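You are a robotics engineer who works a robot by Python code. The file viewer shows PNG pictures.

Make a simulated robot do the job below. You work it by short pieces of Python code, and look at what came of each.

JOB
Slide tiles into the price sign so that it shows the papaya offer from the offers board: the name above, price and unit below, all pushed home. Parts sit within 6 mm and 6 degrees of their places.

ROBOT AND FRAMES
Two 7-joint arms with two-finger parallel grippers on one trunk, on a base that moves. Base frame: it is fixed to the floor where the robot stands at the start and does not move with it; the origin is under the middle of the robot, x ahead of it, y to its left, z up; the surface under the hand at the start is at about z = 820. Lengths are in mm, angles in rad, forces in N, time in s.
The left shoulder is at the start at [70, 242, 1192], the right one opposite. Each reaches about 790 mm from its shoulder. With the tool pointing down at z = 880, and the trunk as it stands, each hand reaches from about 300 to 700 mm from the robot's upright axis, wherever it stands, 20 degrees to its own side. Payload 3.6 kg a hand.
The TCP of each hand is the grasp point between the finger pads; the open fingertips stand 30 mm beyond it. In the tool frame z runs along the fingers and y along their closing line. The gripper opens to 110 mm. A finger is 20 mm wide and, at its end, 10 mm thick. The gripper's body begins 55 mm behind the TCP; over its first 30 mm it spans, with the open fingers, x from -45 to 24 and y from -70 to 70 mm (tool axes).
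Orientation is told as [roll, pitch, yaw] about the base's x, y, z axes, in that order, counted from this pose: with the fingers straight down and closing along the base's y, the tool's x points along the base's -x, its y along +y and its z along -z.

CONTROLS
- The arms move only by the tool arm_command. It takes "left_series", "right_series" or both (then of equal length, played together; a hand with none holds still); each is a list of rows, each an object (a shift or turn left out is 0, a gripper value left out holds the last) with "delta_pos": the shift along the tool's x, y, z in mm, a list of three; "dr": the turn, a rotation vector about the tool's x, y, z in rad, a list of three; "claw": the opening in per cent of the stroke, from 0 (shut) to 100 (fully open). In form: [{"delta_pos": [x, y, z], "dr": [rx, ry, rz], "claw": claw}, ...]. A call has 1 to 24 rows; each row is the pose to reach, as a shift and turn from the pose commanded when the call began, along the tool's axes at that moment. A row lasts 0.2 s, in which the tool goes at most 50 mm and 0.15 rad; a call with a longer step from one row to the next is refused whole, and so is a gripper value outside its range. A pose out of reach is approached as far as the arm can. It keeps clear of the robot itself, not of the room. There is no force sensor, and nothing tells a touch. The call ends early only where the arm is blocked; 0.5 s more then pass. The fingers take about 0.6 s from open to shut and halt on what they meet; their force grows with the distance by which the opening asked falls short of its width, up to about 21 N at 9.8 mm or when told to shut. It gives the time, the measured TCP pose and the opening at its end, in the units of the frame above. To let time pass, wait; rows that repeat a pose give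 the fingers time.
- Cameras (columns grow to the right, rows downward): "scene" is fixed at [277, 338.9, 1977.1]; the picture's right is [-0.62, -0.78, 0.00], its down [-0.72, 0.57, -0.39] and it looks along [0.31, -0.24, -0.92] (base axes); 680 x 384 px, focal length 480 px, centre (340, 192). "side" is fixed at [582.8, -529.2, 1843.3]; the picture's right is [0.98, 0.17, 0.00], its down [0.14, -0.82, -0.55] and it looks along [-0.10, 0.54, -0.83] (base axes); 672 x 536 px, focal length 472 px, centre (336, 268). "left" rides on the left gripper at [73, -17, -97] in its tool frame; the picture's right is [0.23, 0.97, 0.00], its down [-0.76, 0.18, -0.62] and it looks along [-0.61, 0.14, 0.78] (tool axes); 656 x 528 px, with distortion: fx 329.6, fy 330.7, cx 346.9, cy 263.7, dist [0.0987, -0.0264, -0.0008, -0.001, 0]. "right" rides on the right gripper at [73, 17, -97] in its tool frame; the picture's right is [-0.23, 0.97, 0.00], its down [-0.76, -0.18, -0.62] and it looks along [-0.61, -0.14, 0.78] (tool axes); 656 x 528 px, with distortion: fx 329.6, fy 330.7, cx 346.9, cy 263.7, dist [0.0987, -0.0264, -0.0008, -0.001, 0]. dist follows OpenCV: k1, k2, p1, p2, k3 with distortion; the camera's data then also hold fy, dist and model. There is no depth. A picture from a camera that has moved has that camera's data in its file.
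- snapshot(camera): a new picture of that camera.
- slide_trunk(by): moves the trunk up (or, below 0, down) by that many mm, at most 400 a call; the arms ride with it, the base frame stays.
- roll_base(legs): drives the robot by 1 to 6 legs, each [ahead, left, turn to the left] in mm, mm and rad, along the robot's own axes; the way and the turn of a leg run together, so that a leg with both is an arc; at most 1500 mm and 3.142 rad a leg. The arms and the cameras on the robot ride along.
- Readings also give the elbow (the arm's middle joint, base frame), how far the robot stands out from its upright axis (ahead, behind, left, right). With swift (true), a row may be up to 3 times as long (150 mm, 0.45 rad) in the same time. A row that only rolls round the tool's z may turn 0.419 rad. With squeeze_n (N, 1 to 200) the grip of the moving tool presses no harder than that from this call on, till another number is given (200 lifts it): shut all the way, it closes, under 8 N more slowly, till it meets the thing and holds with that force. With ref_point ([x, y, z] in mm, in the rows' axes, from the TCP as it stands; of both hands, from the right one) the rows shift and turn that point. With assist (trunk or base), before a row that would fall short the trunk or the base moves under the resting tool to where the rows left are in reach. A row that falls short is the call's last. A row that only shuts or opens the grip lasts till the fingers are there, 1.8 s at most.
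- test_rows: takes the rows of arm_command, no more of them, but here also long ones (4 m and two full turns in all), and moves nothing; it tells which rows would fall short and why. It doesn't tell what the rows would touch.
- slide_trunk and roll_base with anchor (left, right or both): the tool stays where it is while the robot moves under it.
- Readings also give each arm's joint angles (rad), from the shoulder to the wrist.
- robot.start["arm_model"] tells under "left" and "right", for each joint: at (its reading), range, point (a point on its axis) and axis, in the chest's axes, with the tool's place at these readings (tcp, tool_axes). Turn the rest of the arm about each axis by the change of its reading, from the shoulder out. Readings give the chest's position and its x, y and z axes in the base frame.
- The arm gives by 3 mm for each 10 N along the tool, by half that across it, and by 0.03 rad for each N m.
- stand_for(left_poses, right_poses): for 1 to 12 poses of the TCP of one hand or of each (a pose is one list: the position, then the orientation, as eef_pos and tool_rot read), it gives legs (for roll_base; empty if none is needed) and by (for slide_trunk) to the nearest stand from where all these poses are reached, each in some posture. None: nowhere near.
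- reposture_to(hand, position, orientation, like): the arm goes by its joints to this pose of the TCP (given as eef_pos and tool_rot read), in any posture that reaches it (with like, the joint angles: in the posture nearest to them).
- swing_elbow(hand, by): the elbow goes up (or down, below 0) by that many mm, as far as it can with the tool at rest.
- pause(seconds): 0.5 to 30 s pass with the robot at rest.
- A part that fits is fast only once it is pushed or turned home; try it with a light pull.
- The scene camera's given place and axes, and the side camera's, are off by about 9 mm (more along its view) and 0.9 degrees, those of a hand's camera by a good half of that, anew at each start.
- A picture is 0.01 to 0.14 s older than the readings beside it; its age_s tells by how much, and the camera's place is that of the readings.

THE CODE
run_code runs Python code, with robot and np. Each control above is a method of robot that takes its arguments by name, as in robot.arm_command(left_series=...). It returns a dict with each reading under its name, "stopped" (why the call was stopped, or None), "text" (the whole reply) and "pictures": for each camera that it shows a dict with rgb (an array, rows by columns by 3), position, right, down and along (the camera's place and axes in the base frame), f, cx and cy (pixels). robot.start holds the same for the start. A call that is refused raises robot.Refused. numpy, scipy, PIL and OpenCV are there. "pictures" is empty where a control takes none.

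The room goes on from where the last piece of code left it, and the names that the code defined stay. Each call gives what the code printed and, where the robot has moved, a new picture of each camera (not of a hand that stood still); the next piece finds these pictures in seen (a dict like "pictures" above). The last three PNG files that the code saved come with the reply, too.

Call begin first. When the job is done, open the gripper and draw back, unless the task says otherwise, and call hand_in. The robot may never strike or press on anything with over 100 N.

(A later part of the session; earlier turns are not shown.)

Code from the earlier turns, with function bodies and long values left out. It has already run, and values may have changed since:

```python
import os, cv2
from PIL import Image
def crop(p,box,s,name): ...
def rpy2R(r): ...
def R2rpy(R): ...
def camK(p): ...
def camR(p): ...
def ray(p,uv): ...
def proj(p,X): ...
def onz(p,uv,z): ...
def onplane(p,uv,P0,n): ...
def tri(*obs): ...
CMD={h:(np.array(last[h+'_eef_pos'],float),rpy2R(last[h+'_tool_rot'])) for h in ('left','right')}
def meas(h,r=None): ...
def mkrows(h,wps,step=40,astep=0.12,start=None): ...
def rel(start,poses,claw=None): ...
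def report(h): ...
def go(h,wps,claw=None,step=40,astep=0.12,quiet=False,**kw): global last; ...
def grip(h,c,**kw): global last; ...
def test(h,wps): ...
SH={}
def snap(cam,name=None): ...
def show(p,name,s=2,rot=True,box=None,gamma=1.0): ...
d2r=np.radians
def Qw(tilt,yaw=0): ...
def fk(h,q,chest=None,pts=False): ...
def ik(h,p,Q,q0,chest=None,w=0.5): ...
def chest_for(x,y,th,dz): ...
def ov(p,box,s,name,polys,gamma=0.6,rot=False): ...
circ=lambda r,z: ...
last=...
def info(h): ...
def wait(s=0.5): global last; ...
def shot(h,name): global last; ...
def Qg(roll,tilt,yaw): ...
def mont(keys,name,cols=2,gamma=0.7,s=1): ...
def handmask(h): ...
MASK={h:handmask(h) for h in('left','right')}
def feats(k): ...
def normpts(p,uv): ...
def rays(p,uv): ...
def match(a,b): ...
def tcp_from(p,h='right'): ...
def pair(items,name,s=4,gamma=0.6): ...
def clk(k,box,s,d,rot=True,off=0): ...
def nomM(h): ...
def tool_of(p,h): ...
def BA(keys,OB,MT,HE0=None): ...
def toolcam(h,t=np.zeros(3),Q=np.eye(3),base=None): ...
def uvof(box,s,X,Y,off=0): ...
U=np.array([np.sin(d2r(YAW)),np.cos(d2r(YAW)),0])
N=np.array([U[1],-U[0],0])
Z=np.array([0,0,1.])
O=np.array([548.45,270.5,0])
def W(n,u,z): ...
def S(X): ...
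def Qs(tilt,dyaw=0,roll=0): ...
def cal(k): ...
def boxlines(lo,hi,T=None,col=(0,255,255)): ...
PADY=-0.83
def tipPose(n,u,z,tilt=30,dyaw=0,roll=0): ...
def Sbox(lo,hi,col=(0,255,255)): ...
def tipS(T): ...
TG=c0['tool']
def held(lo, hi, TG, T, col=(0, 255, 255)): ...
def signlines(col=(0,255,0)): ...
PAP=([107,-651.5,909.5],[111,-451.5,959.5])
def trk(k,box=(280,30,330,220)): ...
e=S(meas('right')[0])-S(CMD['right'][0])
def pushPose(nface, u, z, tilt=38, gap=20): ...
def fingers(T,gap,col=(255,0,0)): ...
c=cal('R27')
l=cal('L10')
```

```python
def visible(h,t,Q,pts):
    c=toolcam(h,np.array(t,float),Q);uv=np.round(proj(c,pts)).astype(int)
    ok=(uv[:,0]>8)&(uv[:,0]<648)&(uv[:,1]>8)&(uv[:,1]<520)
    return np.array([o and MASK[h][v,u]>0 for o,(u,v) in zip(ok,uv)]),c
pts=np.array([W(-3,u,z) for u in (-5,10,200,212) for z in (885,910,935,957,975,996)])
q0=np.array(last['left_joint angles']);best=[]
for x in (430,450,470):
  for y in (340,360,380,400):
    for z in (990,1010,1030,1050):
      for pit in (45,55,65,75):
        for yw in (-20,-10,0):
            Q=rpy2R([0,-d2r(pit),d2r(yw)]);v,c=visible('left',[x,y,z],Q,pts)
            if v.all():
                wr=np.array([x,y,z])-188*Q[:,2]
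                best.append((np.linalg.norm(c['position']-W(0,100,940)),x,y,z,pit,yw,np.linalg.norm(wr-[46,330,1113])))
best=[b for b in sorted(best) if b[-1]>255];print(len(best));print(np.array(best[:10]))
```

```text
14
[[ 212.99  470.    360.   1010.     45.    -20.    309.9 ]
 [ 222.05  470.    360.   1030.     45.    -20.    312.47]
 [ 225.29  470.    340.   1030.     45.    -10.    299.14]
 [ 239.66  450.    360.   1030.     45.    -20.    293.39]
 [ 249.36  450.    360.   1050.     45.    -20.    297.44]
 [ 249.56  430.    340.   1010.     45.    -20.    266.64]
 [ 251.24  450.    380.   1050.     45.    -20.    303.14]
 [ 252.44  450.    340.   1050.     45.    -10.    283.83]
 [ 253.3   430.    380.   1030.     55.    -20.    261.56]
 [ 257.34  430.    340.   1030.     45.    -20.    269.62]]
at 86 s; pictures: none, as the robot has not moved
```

```python
LV=([462,360,1018],rpy2R([0,-d2r(45),d2r(-20)]))
print(visible('left',*LV,pts)[0].all()); test('left',[LV])
go('right',[pushPose(4,-8,972)],step=4,quiet=True)
go('left',[LV],step=20);wait()
go('right',[pushPose(1.6,-8,972.5)],step=3,quiet=True);go('right',[pushPose(1.6,4,972.5)],step=2); wait(); report('right')
def rect(c,name,n=-2,u0=-40,u1=225,z0=865,z1=1020,s=5,marks=(),gamma=0.6):
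    us=u1-(np.arange(int((u1-u0)*s))+.5)/s;zs=z1-(np.arange(int((z1-z0)*s))+.5)/s
    UU,ZZ=np.meshgrid(us,zs);X=O+n*N+UU[...,None]*U+ZZ[...,None]*Z
    uv=proj(c,X.reshape(-1,3)).reshape(*UU.shape,2).astype(np.float32)
    A=cv2.remap((255*(np.asarray(c['rgb'])/255.)**gamma).astype(np.uint8),uv[...,0],uv[...,1],cv2.INTER_CUBIC)
    B=A.copy()
    for u in range(int(np.ceil(u0/10))*10,int(u1),10):
        x=int((u1-u)*s);cv2.line(A,(x,0),(x,8),(255,255,255),1)
        if u%20==0: cv2.putText(A,str(u),(x-12,22),0,0.45,(255,255,255),1)
    for z in range(int(np.ceil(z0/10))*10,int(z1),10):
        y=int((z1-z)*s);cv2.line(A,(0,y),(8,y),(255,255,255),1);cv2.putText(A,str(z),(10,y+4),0,0.4,(255,255,255),1)
    for (a,b,c_,d) in marks: cv2.rectangle(A,(int((u1-b)*s),int((z1-d)*s)),(int((u1-a)*s),int((z1-c_)*s)),(0,255,255),1)
    if name: Image.fromarray(A).save(name)
    return B
shot('right','R28');shot('left','L11');c=cal('R28');l=cal('L11');print(tipS(c['tool']))
ov(c,(300,100,460,330),4,'a.png',signlines(),0.6,True)
rect(l,'b.png')
```

```text
True
every row is in reach
left t=88.7 pos [ 463.3  362.  1018.8] err [1.3 2.  0.8] roterr(deg) [-0.19 -0.4  -0.09] gap 110.1 stopped None
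right t=91.2 pos [558.1 247.2 989.7] err [ 0.13 -0.39 -0.28] roterr(deg) [-0.18  0.15 -0.27] gap 20.2 stopped None
right t=91.7 pos [557.9 247.3 989.6] err [-0.07 -0.29 -0.38] roterr(deg) [-0.18  0.15 -0.38] gap 20.2 stopped None
[ 11.52  -4.9  965.83]
at 92 s; pictures: scene, right, left, side, a.png, b.png
```

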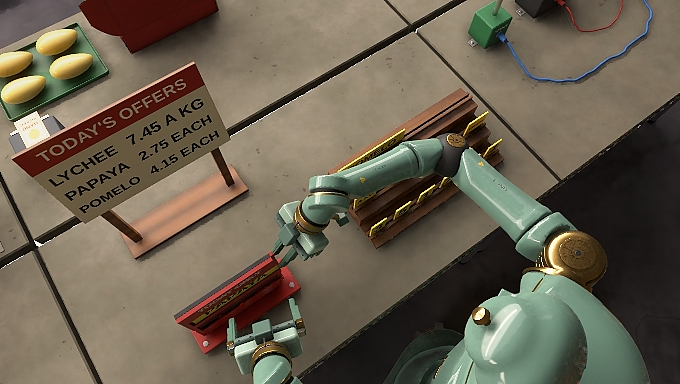

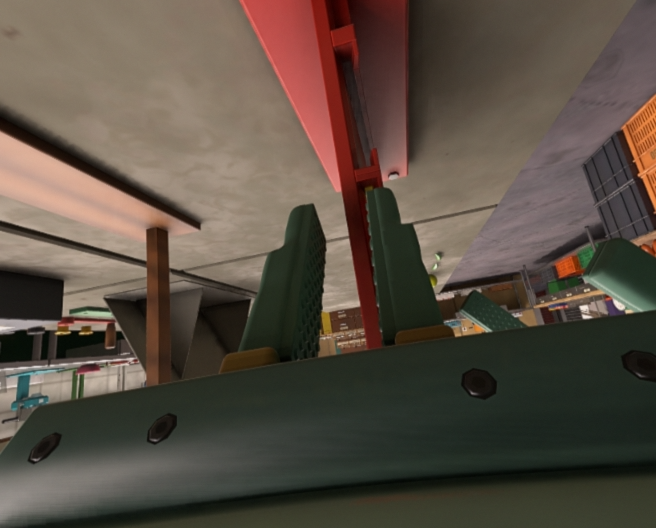

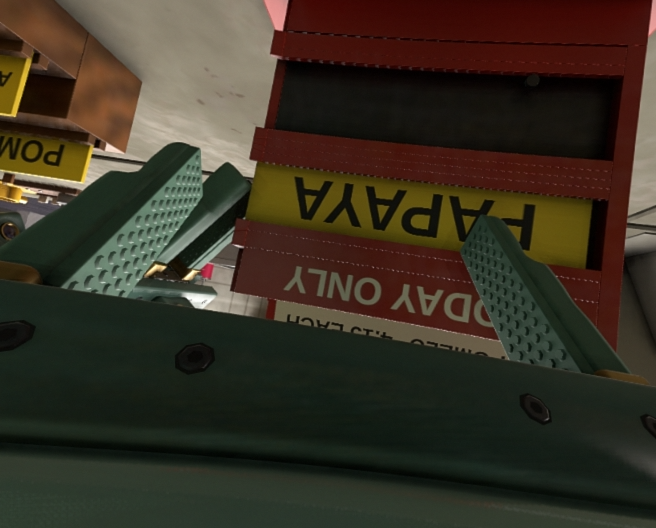

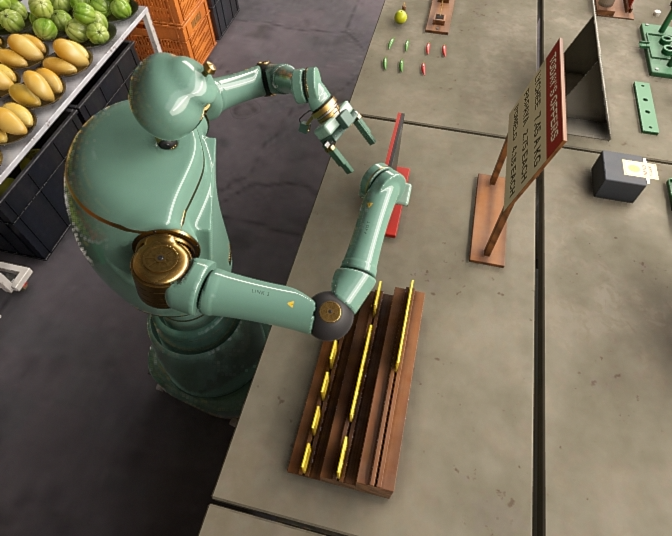

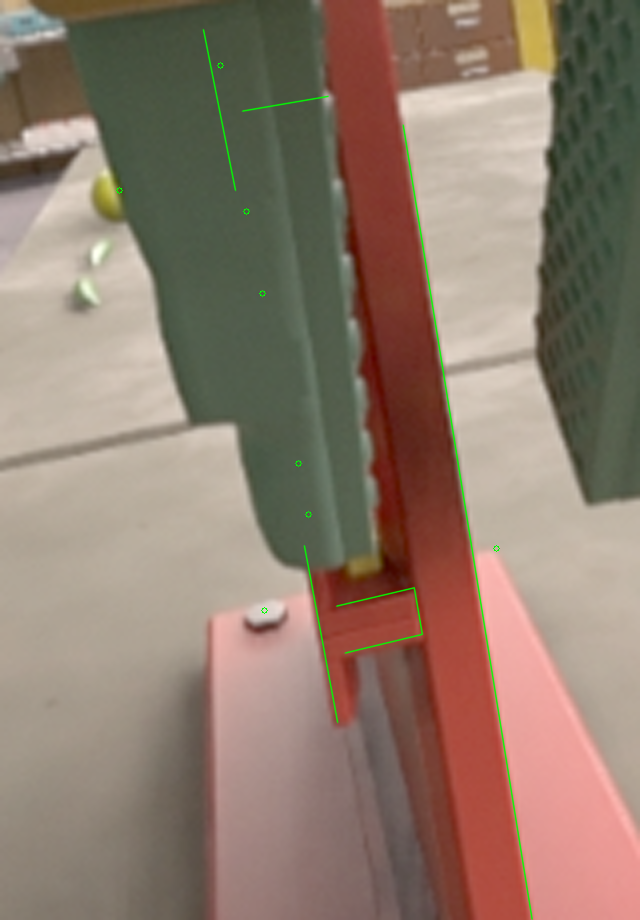

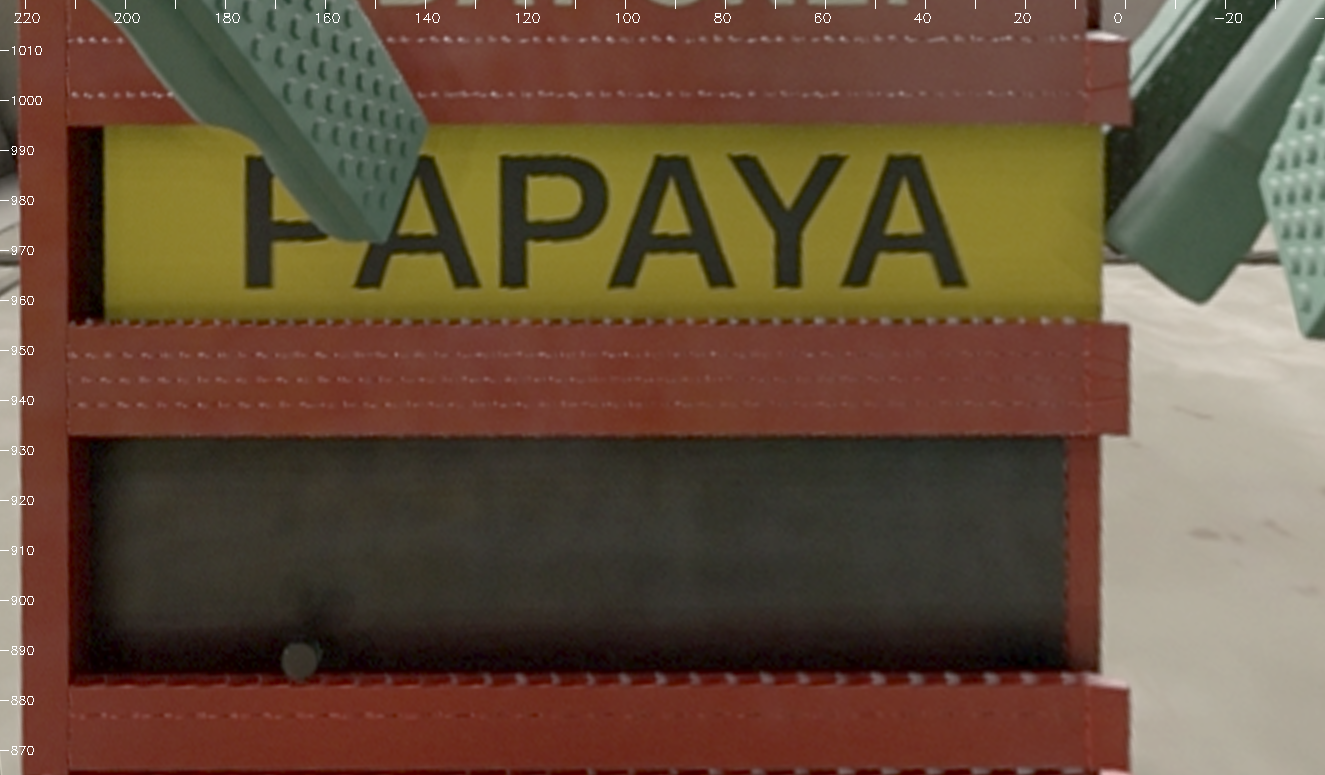

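```python
def shift(k0,k1,roi,ref=(10,200,1015,1040)):
    # tile shift along the channel, relative to the sign's own lettering
    def g(k,r,pad): return cv2.cvtColor(rect(cal(k),None,-2,r[0]-pad,r[1]+pad,r[2]-3*(pad>0),r[3]+3*(pad>0),8),cv2.COLOR_RGB2GRAY)
    out=[]
    for r in(roi,ref):
        m=cv2.matchTemplate(g(k1,r,12),g(k0,r,0),cv2.TM_CCOEFF_NORMED);_,v,_,loc=cv2.minMaxLoc(m);out.append(12-loc[0]/8)
    return out[0]-out[1]
for i,u in enumerate((8,9.6,11)):
    go('right',[pushPose(1.6,u,972.5)],step=1.5,quiet=True); wait(); report('right'); shot('left','La%d'%i)
    print(u,'tile moved',shift('L11','La%d'%i,(30,125,960,992),(45,140,1016,1036)))
rect(cal('La2'),'b.png')
```

```text
right t=93.1 pos [558.6 251.5 990.4] err [ 0.41 -0.08  0.42] roterr(deg) [-0.11  0.23 -0.19] gap 20.2 stopped None
8 tile moved 3.875
right t=94.2 pos [557.8 252.4 990.8] err [-0.48 -0.78  0.82] roterr(deg) [-0.11  0.23 -0.19] gap 20.2 stopped None
9.6 tile moved 5.125
right t=95.1 pos [557.7 253.5 990.7] err [-0.65 -1.08  0.72] roterr(deg) [-0.11  0.28 -0.22] gap 20.2 stopped None
11 tile moved 5.375
at 95 s; pictures: scene, right, side, b.png
```

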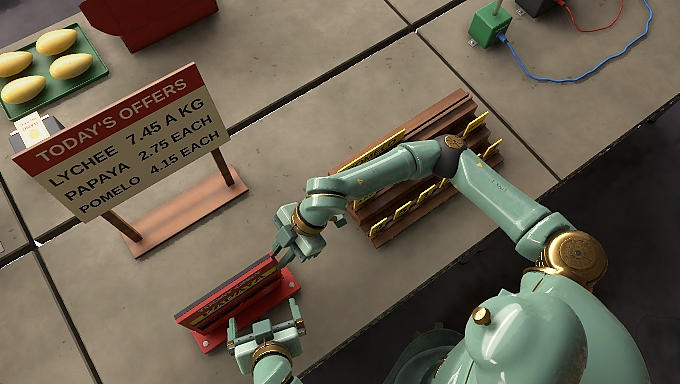

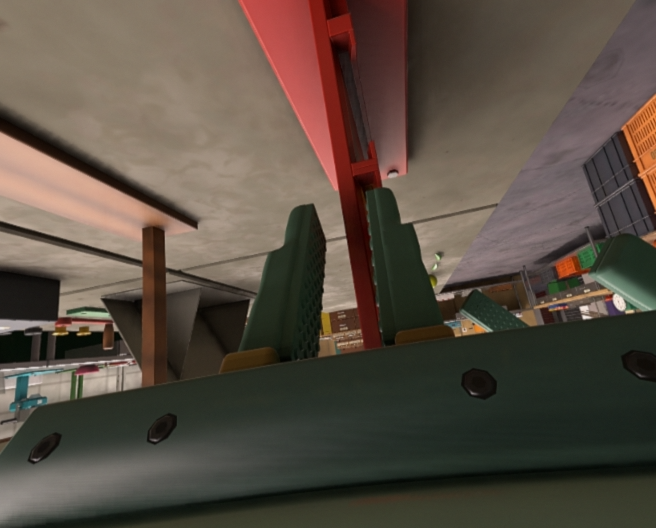

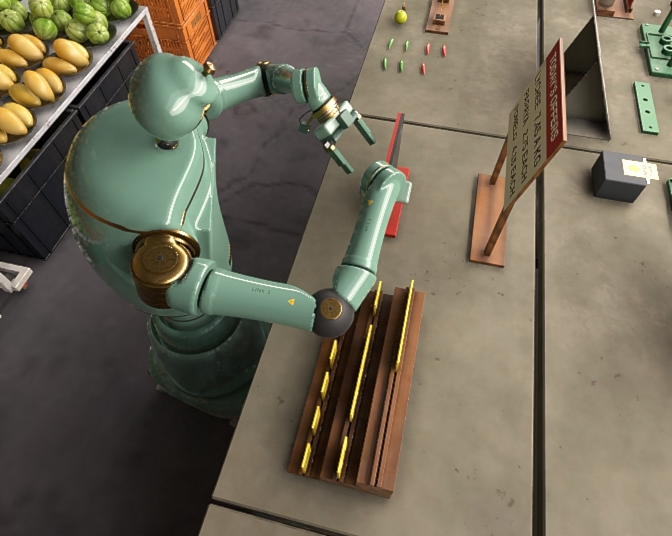

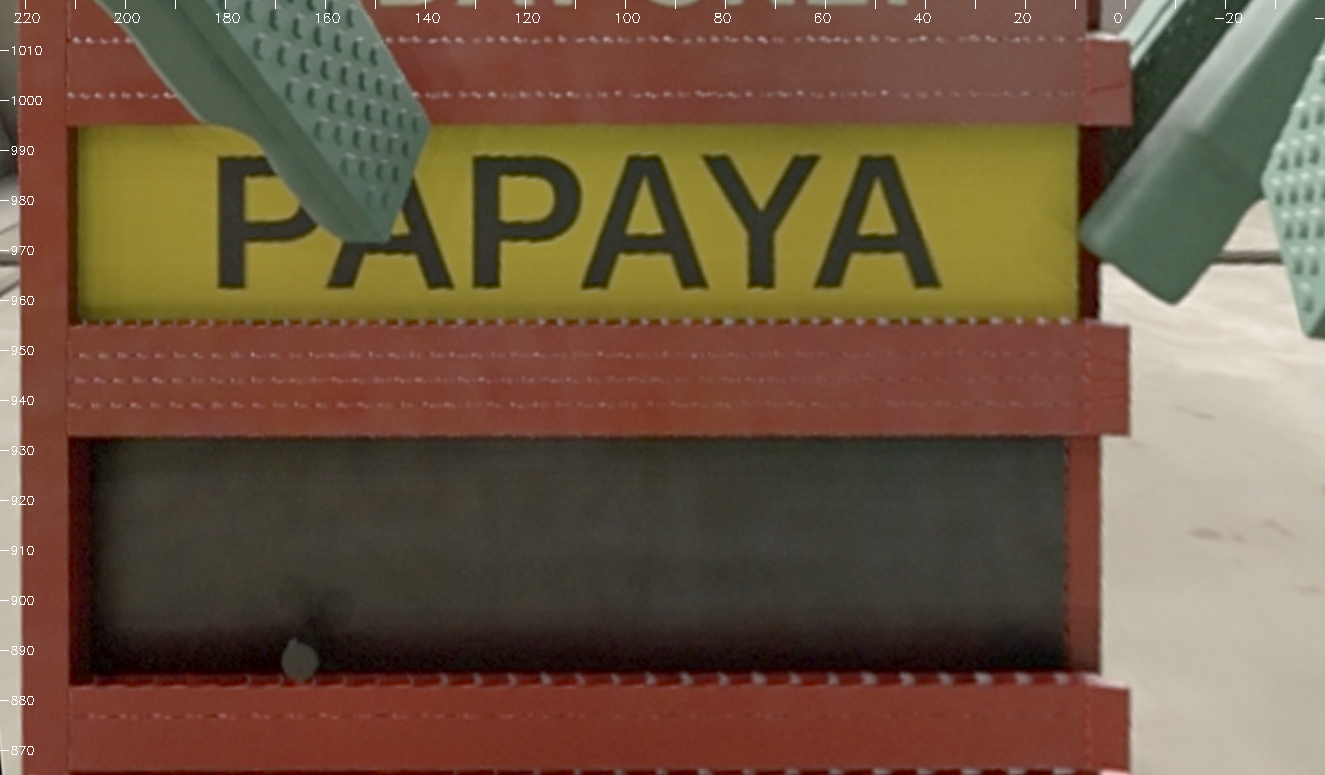

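```python
go('right',[pushPose(1.6,-12,972.5)],step=5,quiet=True)
TL={'2':(-31,-576.5,45,890.5),'7':(-31,-501.7,45,890.3),'5':(-31,-352,45,890.1),'EA':(39,-651,65,930.3)}
def tbox(t):
    n,u,w,z=TL[t];return [n-2,u,z-60],[n+2,u+w,z]
def hover(t,du=6.3):
    n,u,w,z=TL[t]
    go('right',[tipPose(0,-70,1000),tipPose(n,-200,1010),tipPose(n,u+du,1000),tipPose(n,u+du,z+16)],claw=24,step=30); wait(); report('right'); info('right')
    shot('right','Rh'+t);c=cal('Rh'+t);print(tipS(c['tool']))
    ov(c,(220,40,480,350),3.5,'a.png',Sbox(*tbox(t)),0.7,True)
hover('2')
```

```text
right t=102.8 pos [ 482.2 -310.6  932.7] err [-2.11  1.44  0.22] roterr(deg) [ 0.01 -0.15 -0.11] gap 26.2 stopped None
right t=103.3 pos [ 482.7 -310.5  933.2] err [-1.61  1.54  0.72] roterr(deg) [ 0.01 -0.15 -0.11] gap 26.2 stopped None
  q [ 1.5   1.91 -1.43  1.87 -1.45  1.54  1.31] elbow [191.8, -447.2, 1136.7]
[ -32.89 -569.84  907.51]
at 103 s; pictures: scene, right, side, a.png
```

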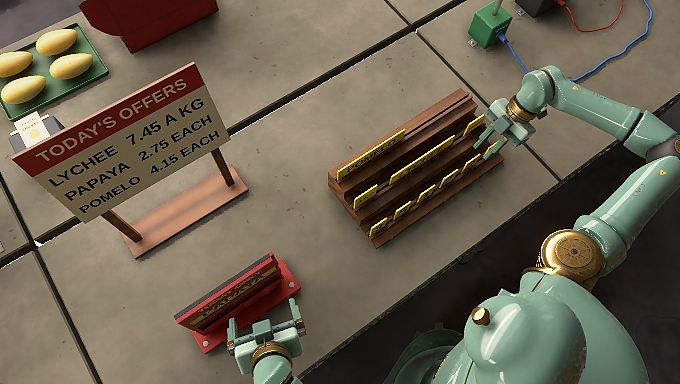

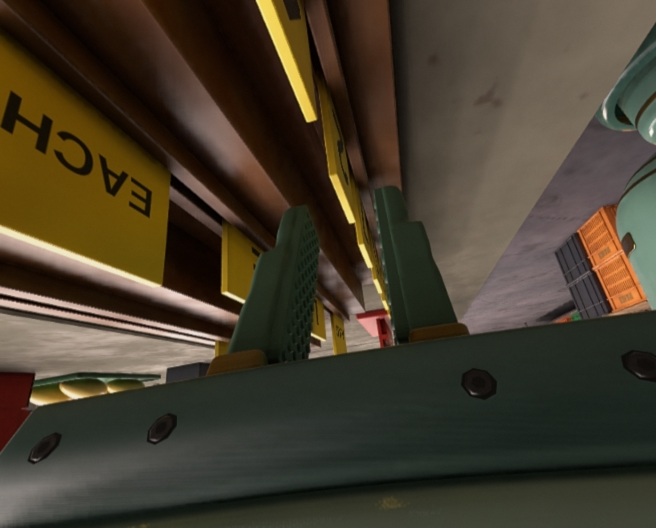

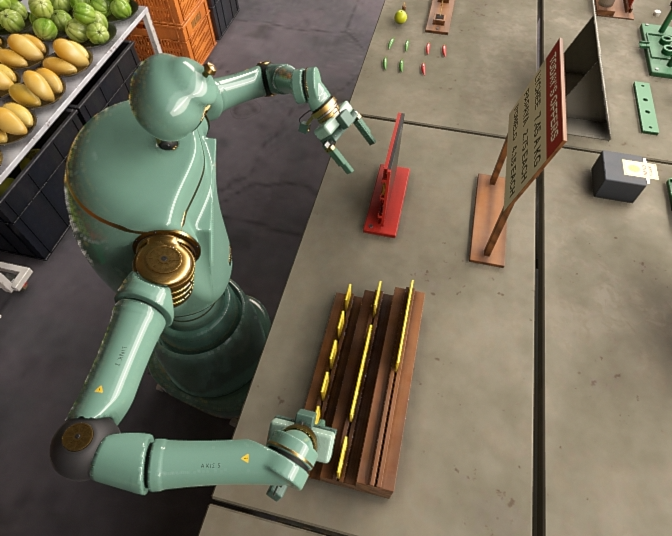

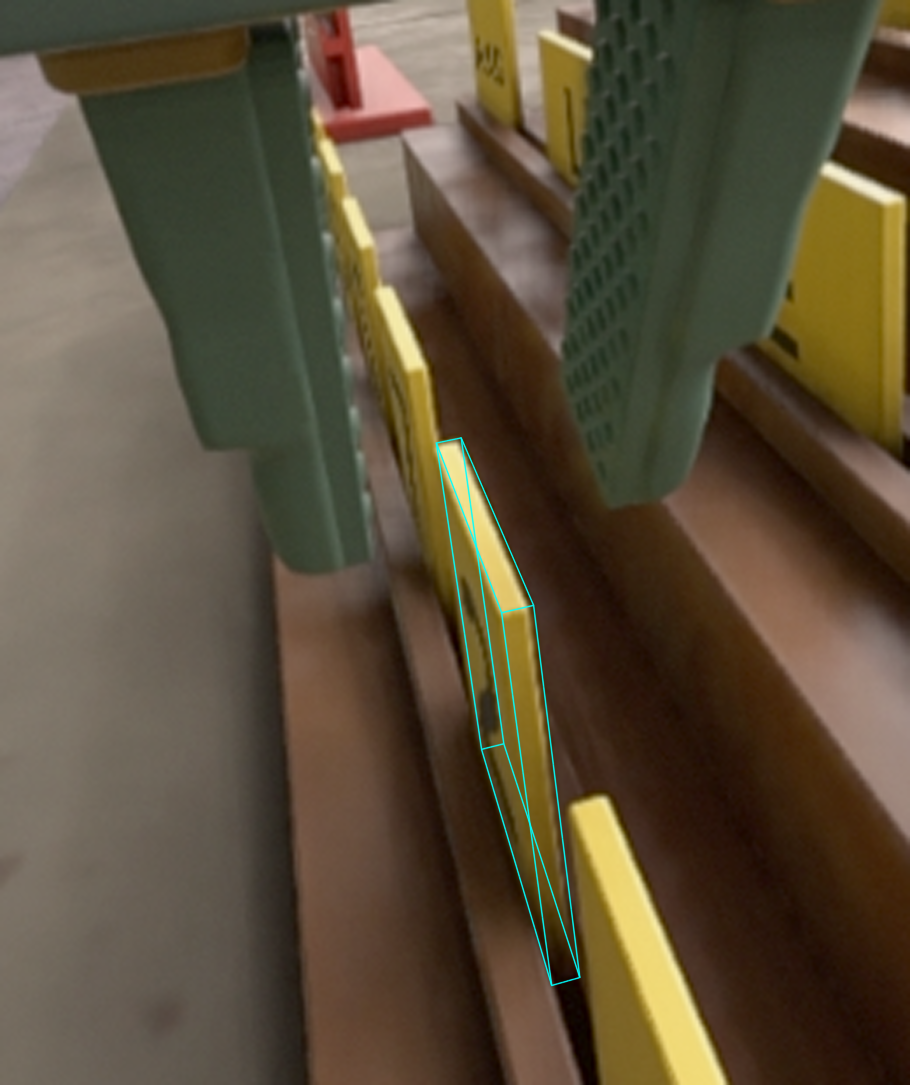

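```python
def down(t,dn=0,du=6.3,dz=-21):
    n,u,w,z=TL[t]
    go('right',[tipPose(n+dn,u+du,z+dz)],step=10); wait(); report('right')
    shot('right','Rd'+t);c=cal('Rd'+t);print(tipS(c['tool']))
    ov(c,(250,60,450,330),4.5,'a.png',Sbox(*tbox(t)),0.7,True)
down('2',1.2)
```

```text
right t=104.5 pos [ 485.4 -312.4  895. ] err [-0.11 -0.29 -0.48] roterr(deg) [ 0.02 -0.05 -0.17] gap 26.2 stopped None
right t=105.0 pos [ 485.3 -312.4  895.3] err [-0.21 -0.29 -0.18] roterr(deg) [ 0.01 -0.15 -0.11] gap 26.2 stopped None
[ -30.96 -570.24  869.48]
at 105 s; pictures: scene, right, side, a.png
```

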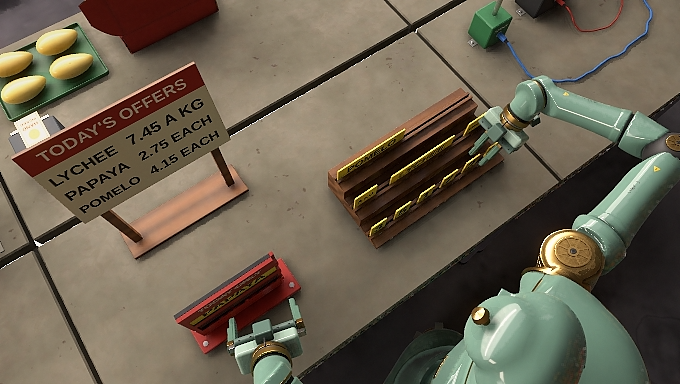

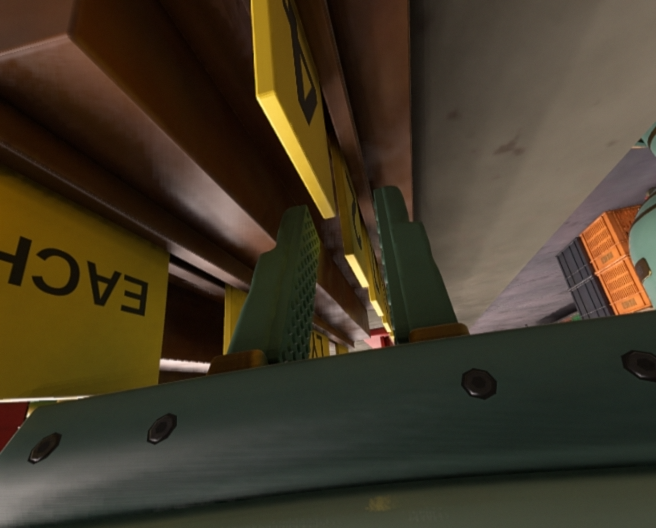

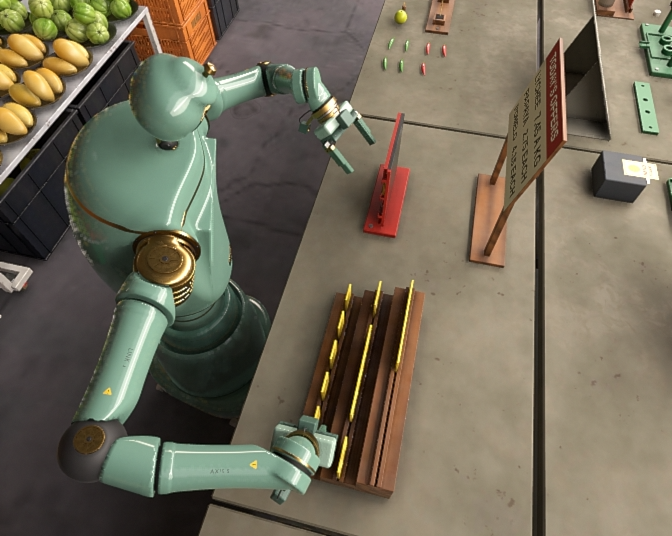

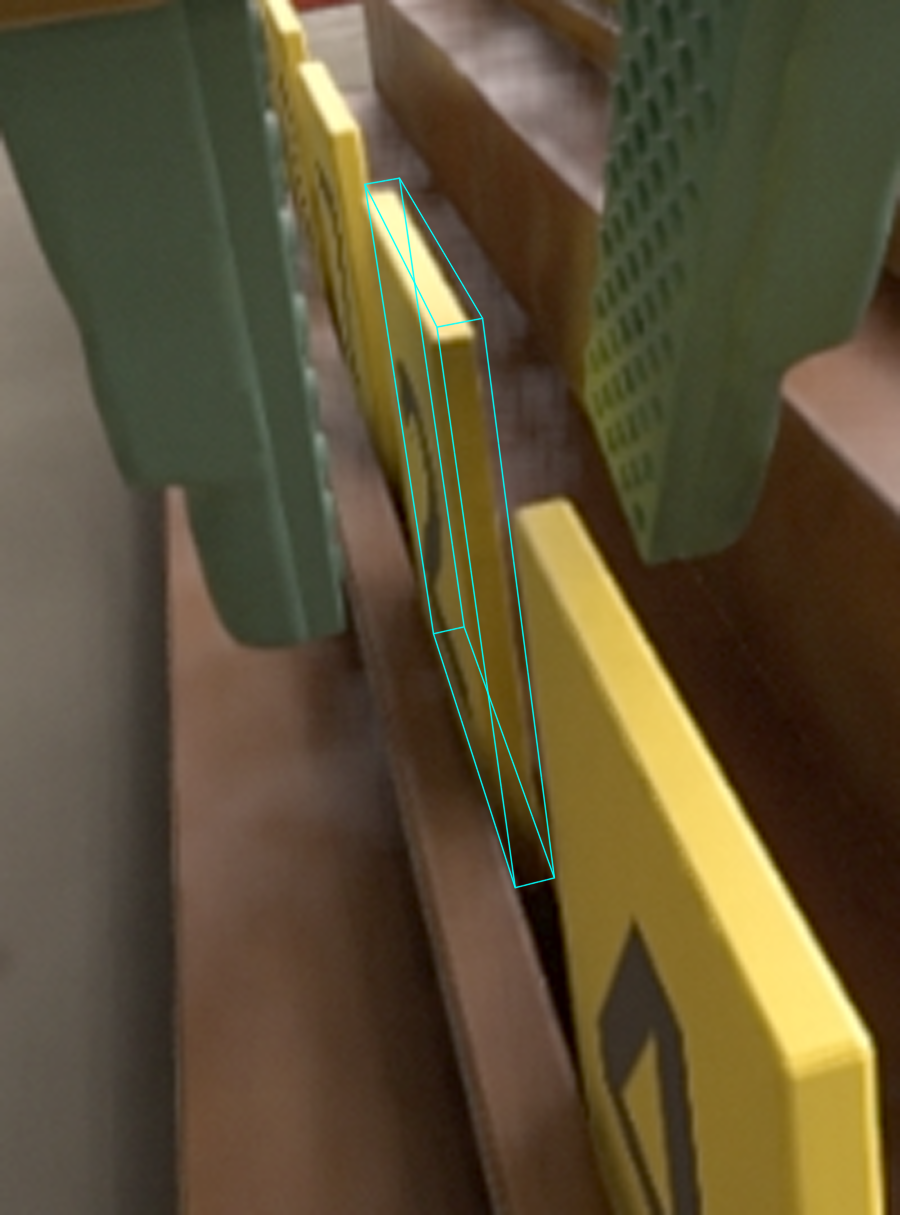

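```python
def nudge(dn=0,du=0,dz=0,step=3):
    p,Q=CMD['right'];go('right',[(p+dn*N+du*U+dz*Z,Q)],step=step,quiet=True)
GR={}
def take(t):
    grip('right',9); grip('right',0); wait()
    gap=last['right_finger_gap']
    nudge(dz=18,step=5);nudge(dz=50,step=15)
    shot('right','Rl'+t);report('right')
    assert 2<last['right_finger_gap']<5
    n,u,w,z=TL[t];pu=-10-w+6.3
    tp=tipS(CMD['right'])
    go('right',[tipPose(tp[0],tp[1],1005),tipPose(0,-160,1005),tipPose(0,pu-10,990),tipPose(-0.2,pu,919.6)],step=25); wait(1.0); report('right'); info('right')
def look(t,tag,du=6.3,dz=-21):
    shot('right','R'+tag+t);shot('left','L'+tag+t);c=cal('R'+tag+t);l=cal('L'+tag+t);tp=tipS(c['tool']);print('tip',tp)
    w=TL[t][2];lo=[tp[0]-2,tp[1]-du,tp[2]-dz-60];hi=[tp[0]+2,tp[1]-du+w,tp[2]-dz]
    ov(c,(280,40,440,300),4.5,'a.png',signlines()+Sbox(lo,hi),0.6,True)
    rect(l,'b.png',u0=-85,u1=70,z0=860,z1=975,s=8,marks=[(lo[1],hi[1],lo[2],hi[2])])
nudge(-0.7,0,-1.5);take('2');look('2','p')
```

```text
right t=106.2 pos [ 484.3 -310.8  894.7] err [-0.51  1.27  0.72] roterr(deg) [ 0.02 -0.05 -0.17] gap 10.6 stopped None
right t=107.1 pos [ 484.4 -311.2  894.6] err [-0.41  0.87  0.62] roterr(deg) [ 0.01 -0.15 -0.23] gap 3.0 stopped None
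right t=109.9 pos [ 485.  -311.9  963.2] err [0.19 0.17 1.22] roterr(deg) [ 0.14 -0.01 -0.2 ] gap 3.0 stopped None
right t=116.4 pos [543.  208.8 945. ] err [-0.9   1.85 -0.58] roterr(deg) [ 0.14 -0.01 -0.2 ] gap 3.0 stopped None
right t=117.4 pos [542.9 208.7 945.2] err [-1.    1.75 -0.38] roterr(deg) [ 0.14 -0.01 -0.2 ] gap 3.0 stopped None
  q [ 1.57  0.47 -1.3   1.73 -2.15  1.48  2.69] elbow [486.6, -168.3, 1059.7]
tip [ -1.89 -47.93 918.95]
at 117 s; pictures: scene, right, side, a.png, b.png
```

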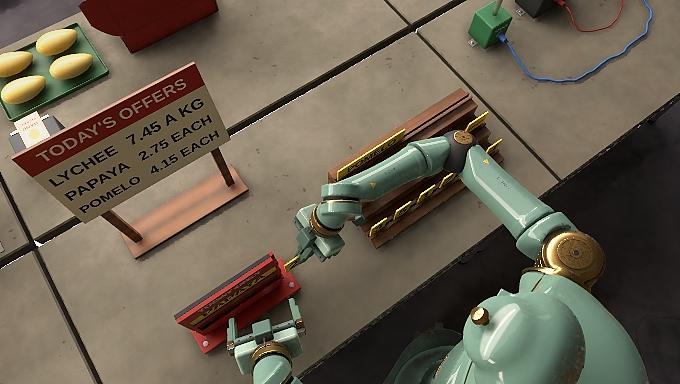

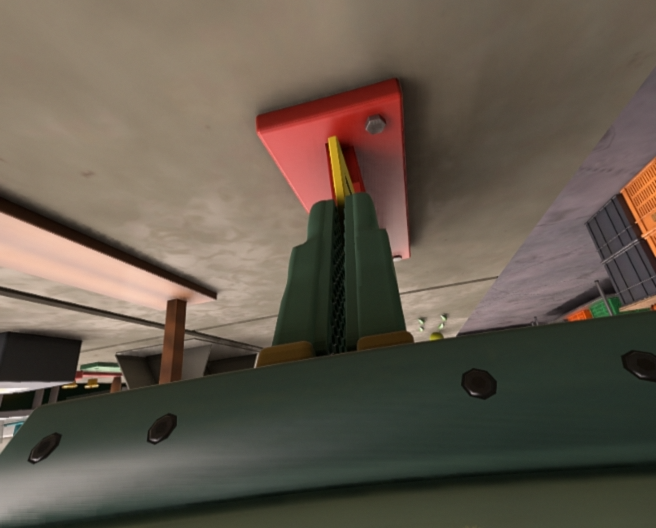

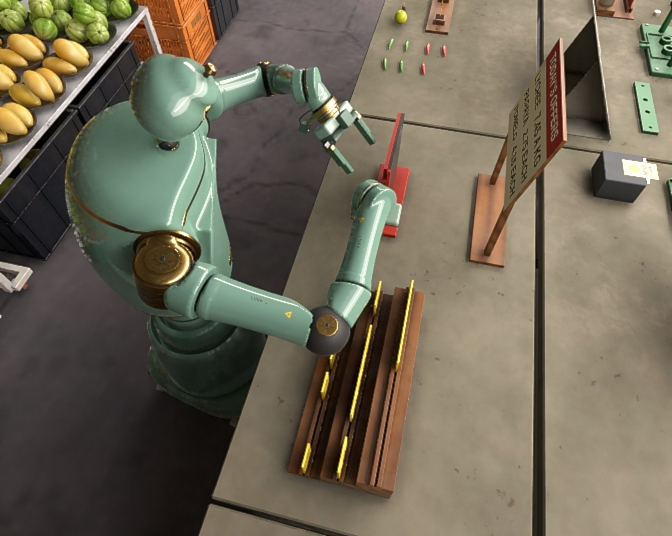

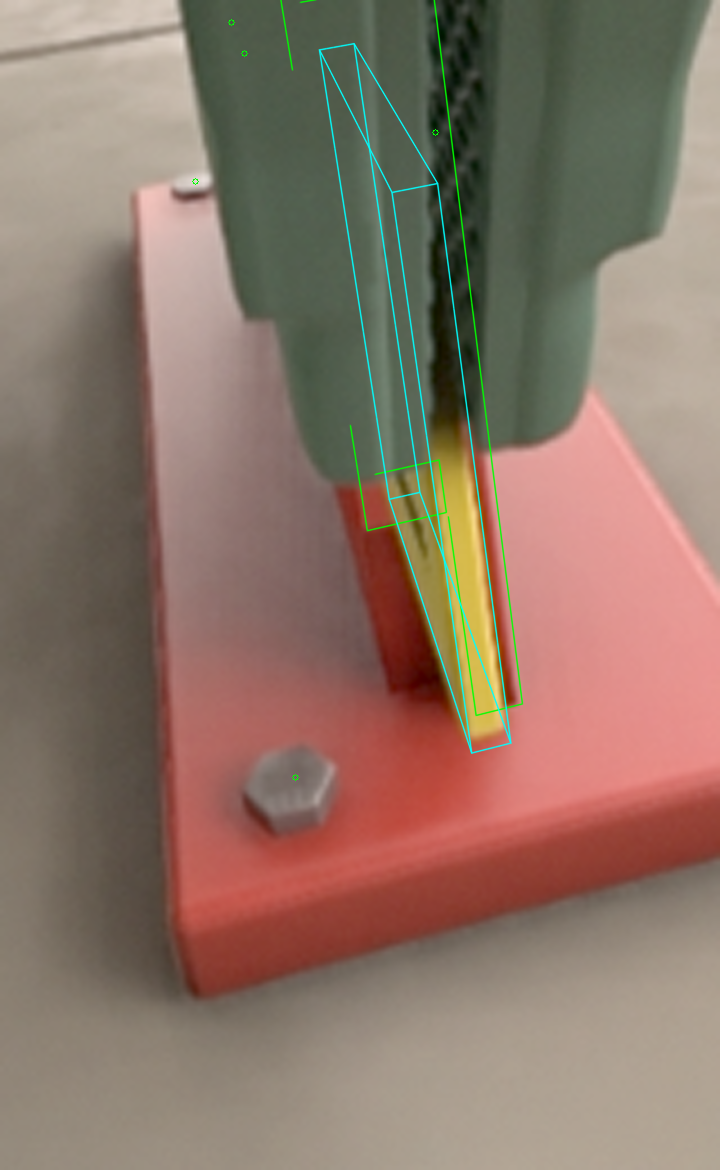

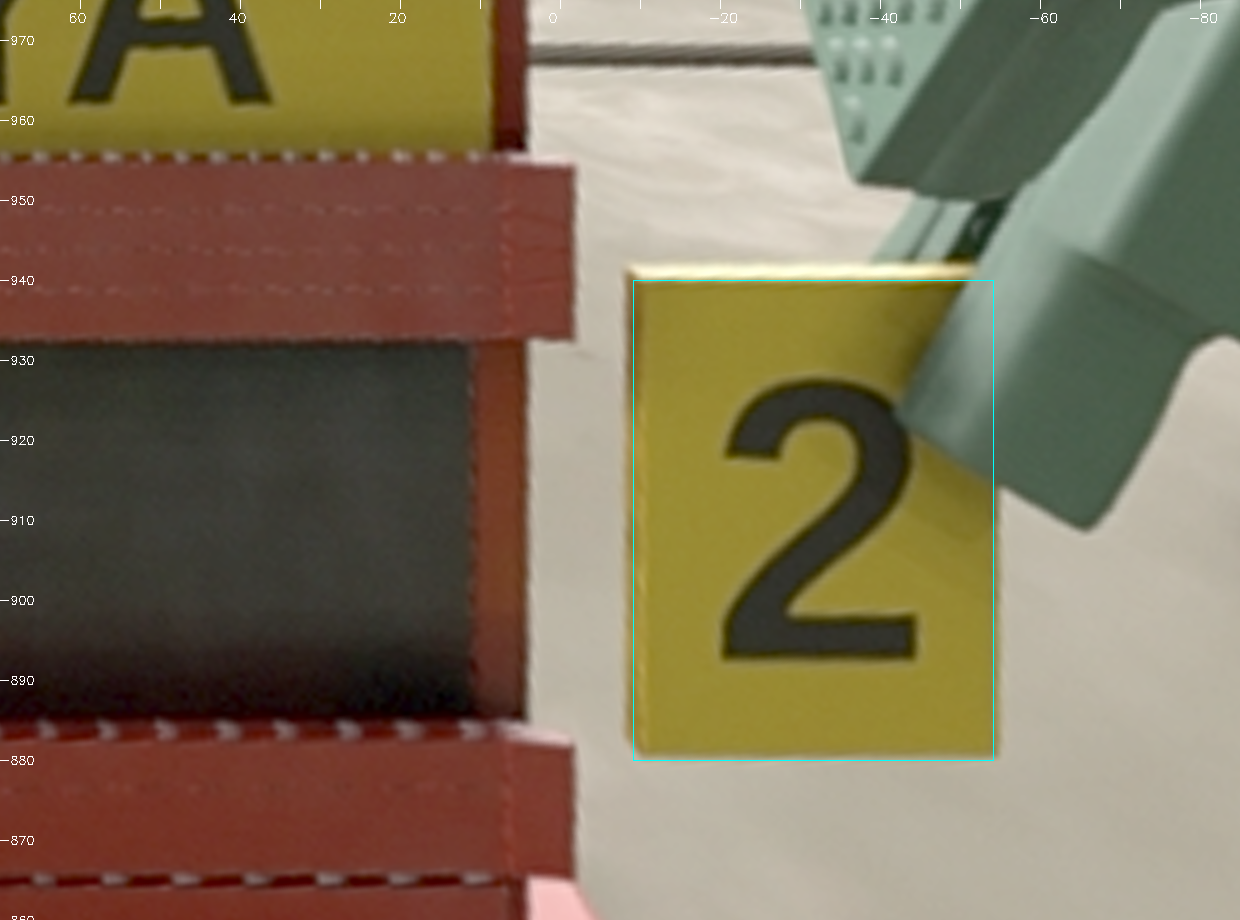

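```python
nudge(1.2,0,0); nudge(0,37,0,step=3); wait(); report('right'); look('2','i')
```

```text
right t=121.2 pos [548.  243.8 945.4] err [ 0.86 -0.03 -0.18] roterr(deg) [ 0.03  0.05 -0.11] gap 3.0 stopped None
tip [  1.49 -12.42 919.04]
at 121 s; pictures: scene, right, side, a.png, b.png
```

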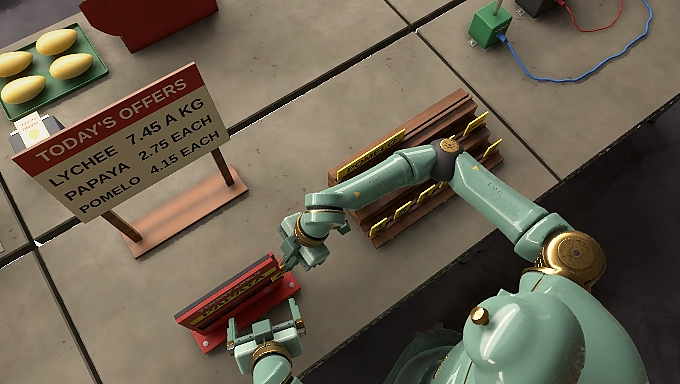

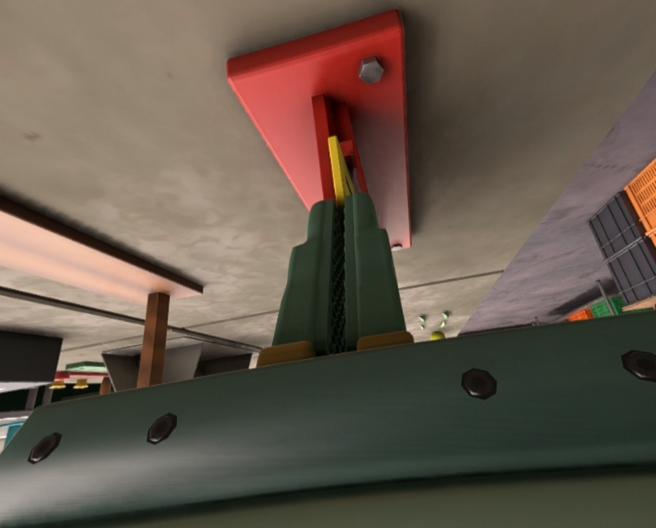

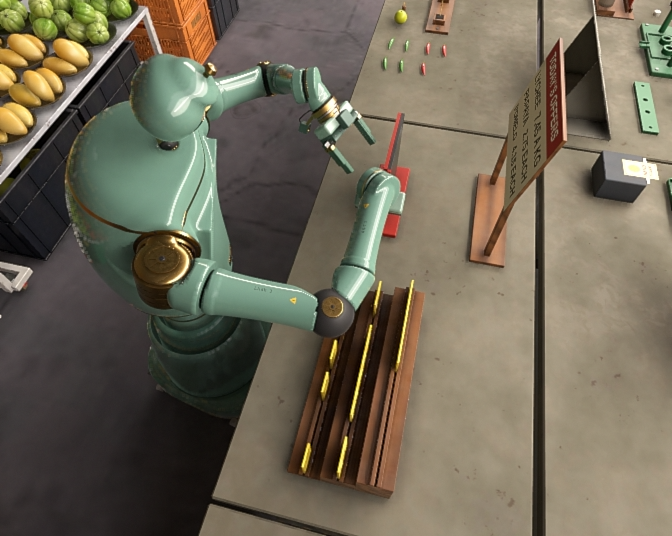

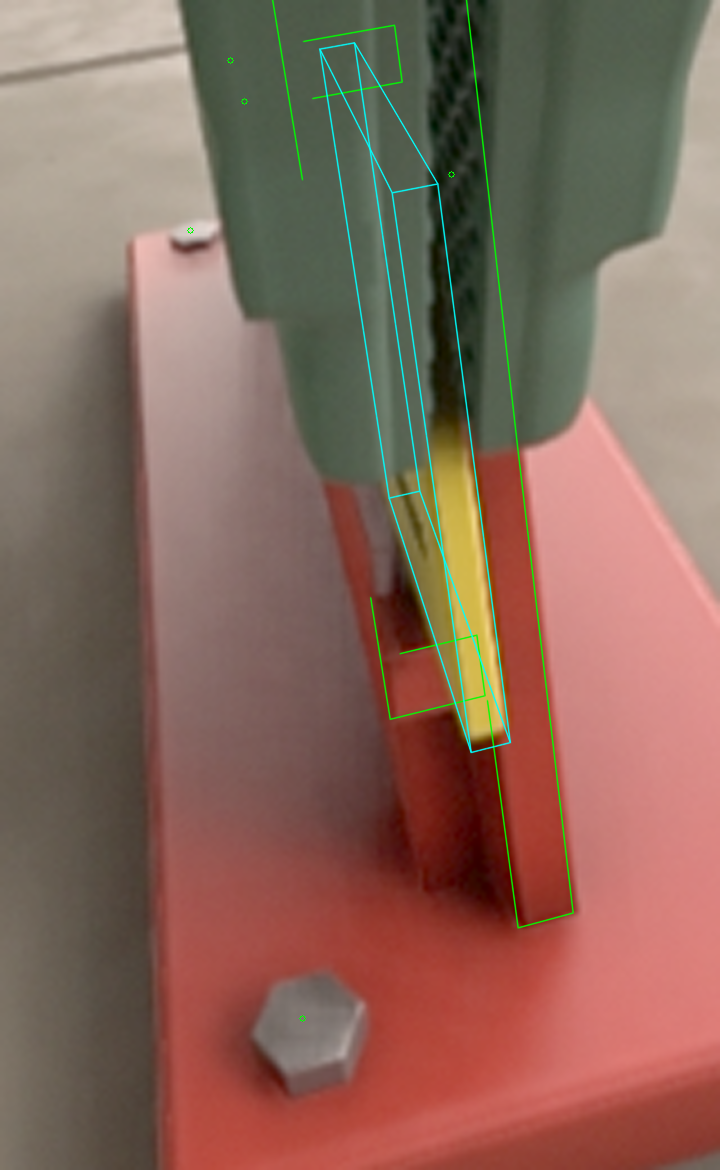

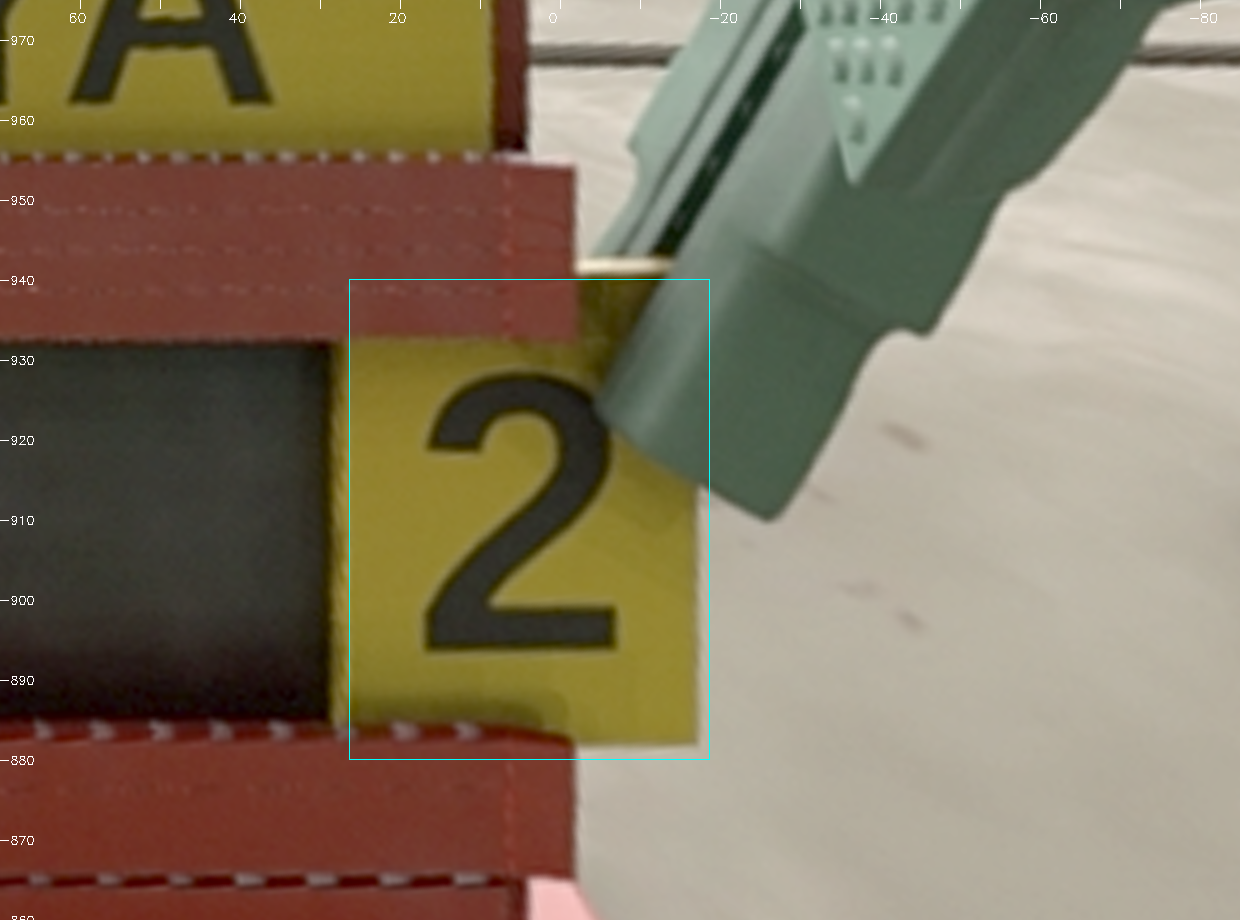

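```python
nudge(-0.8,2,-0.3,step=1.5); grip('right',7); grip('right',18.2); wait(); look('2','r')
```

```text
right t=123.6 pos [546.8 244.7 945.1] err [ 0.34 -1.17 -0.18] roterr(deg) [ 0.03  0.15 -0.06] gap 8.0 stopped None
right t=124.3 pos [546.5 245.  944.7] err [ 0.04 -0.87 -0.58] roterr(deg) [ 0.03  0.15 -0.06] gap 19.9 stopped None
tip [  0.1  -11.28 918.44]
at 125 s; pictures: scene, right, side, a.png, b.png
```

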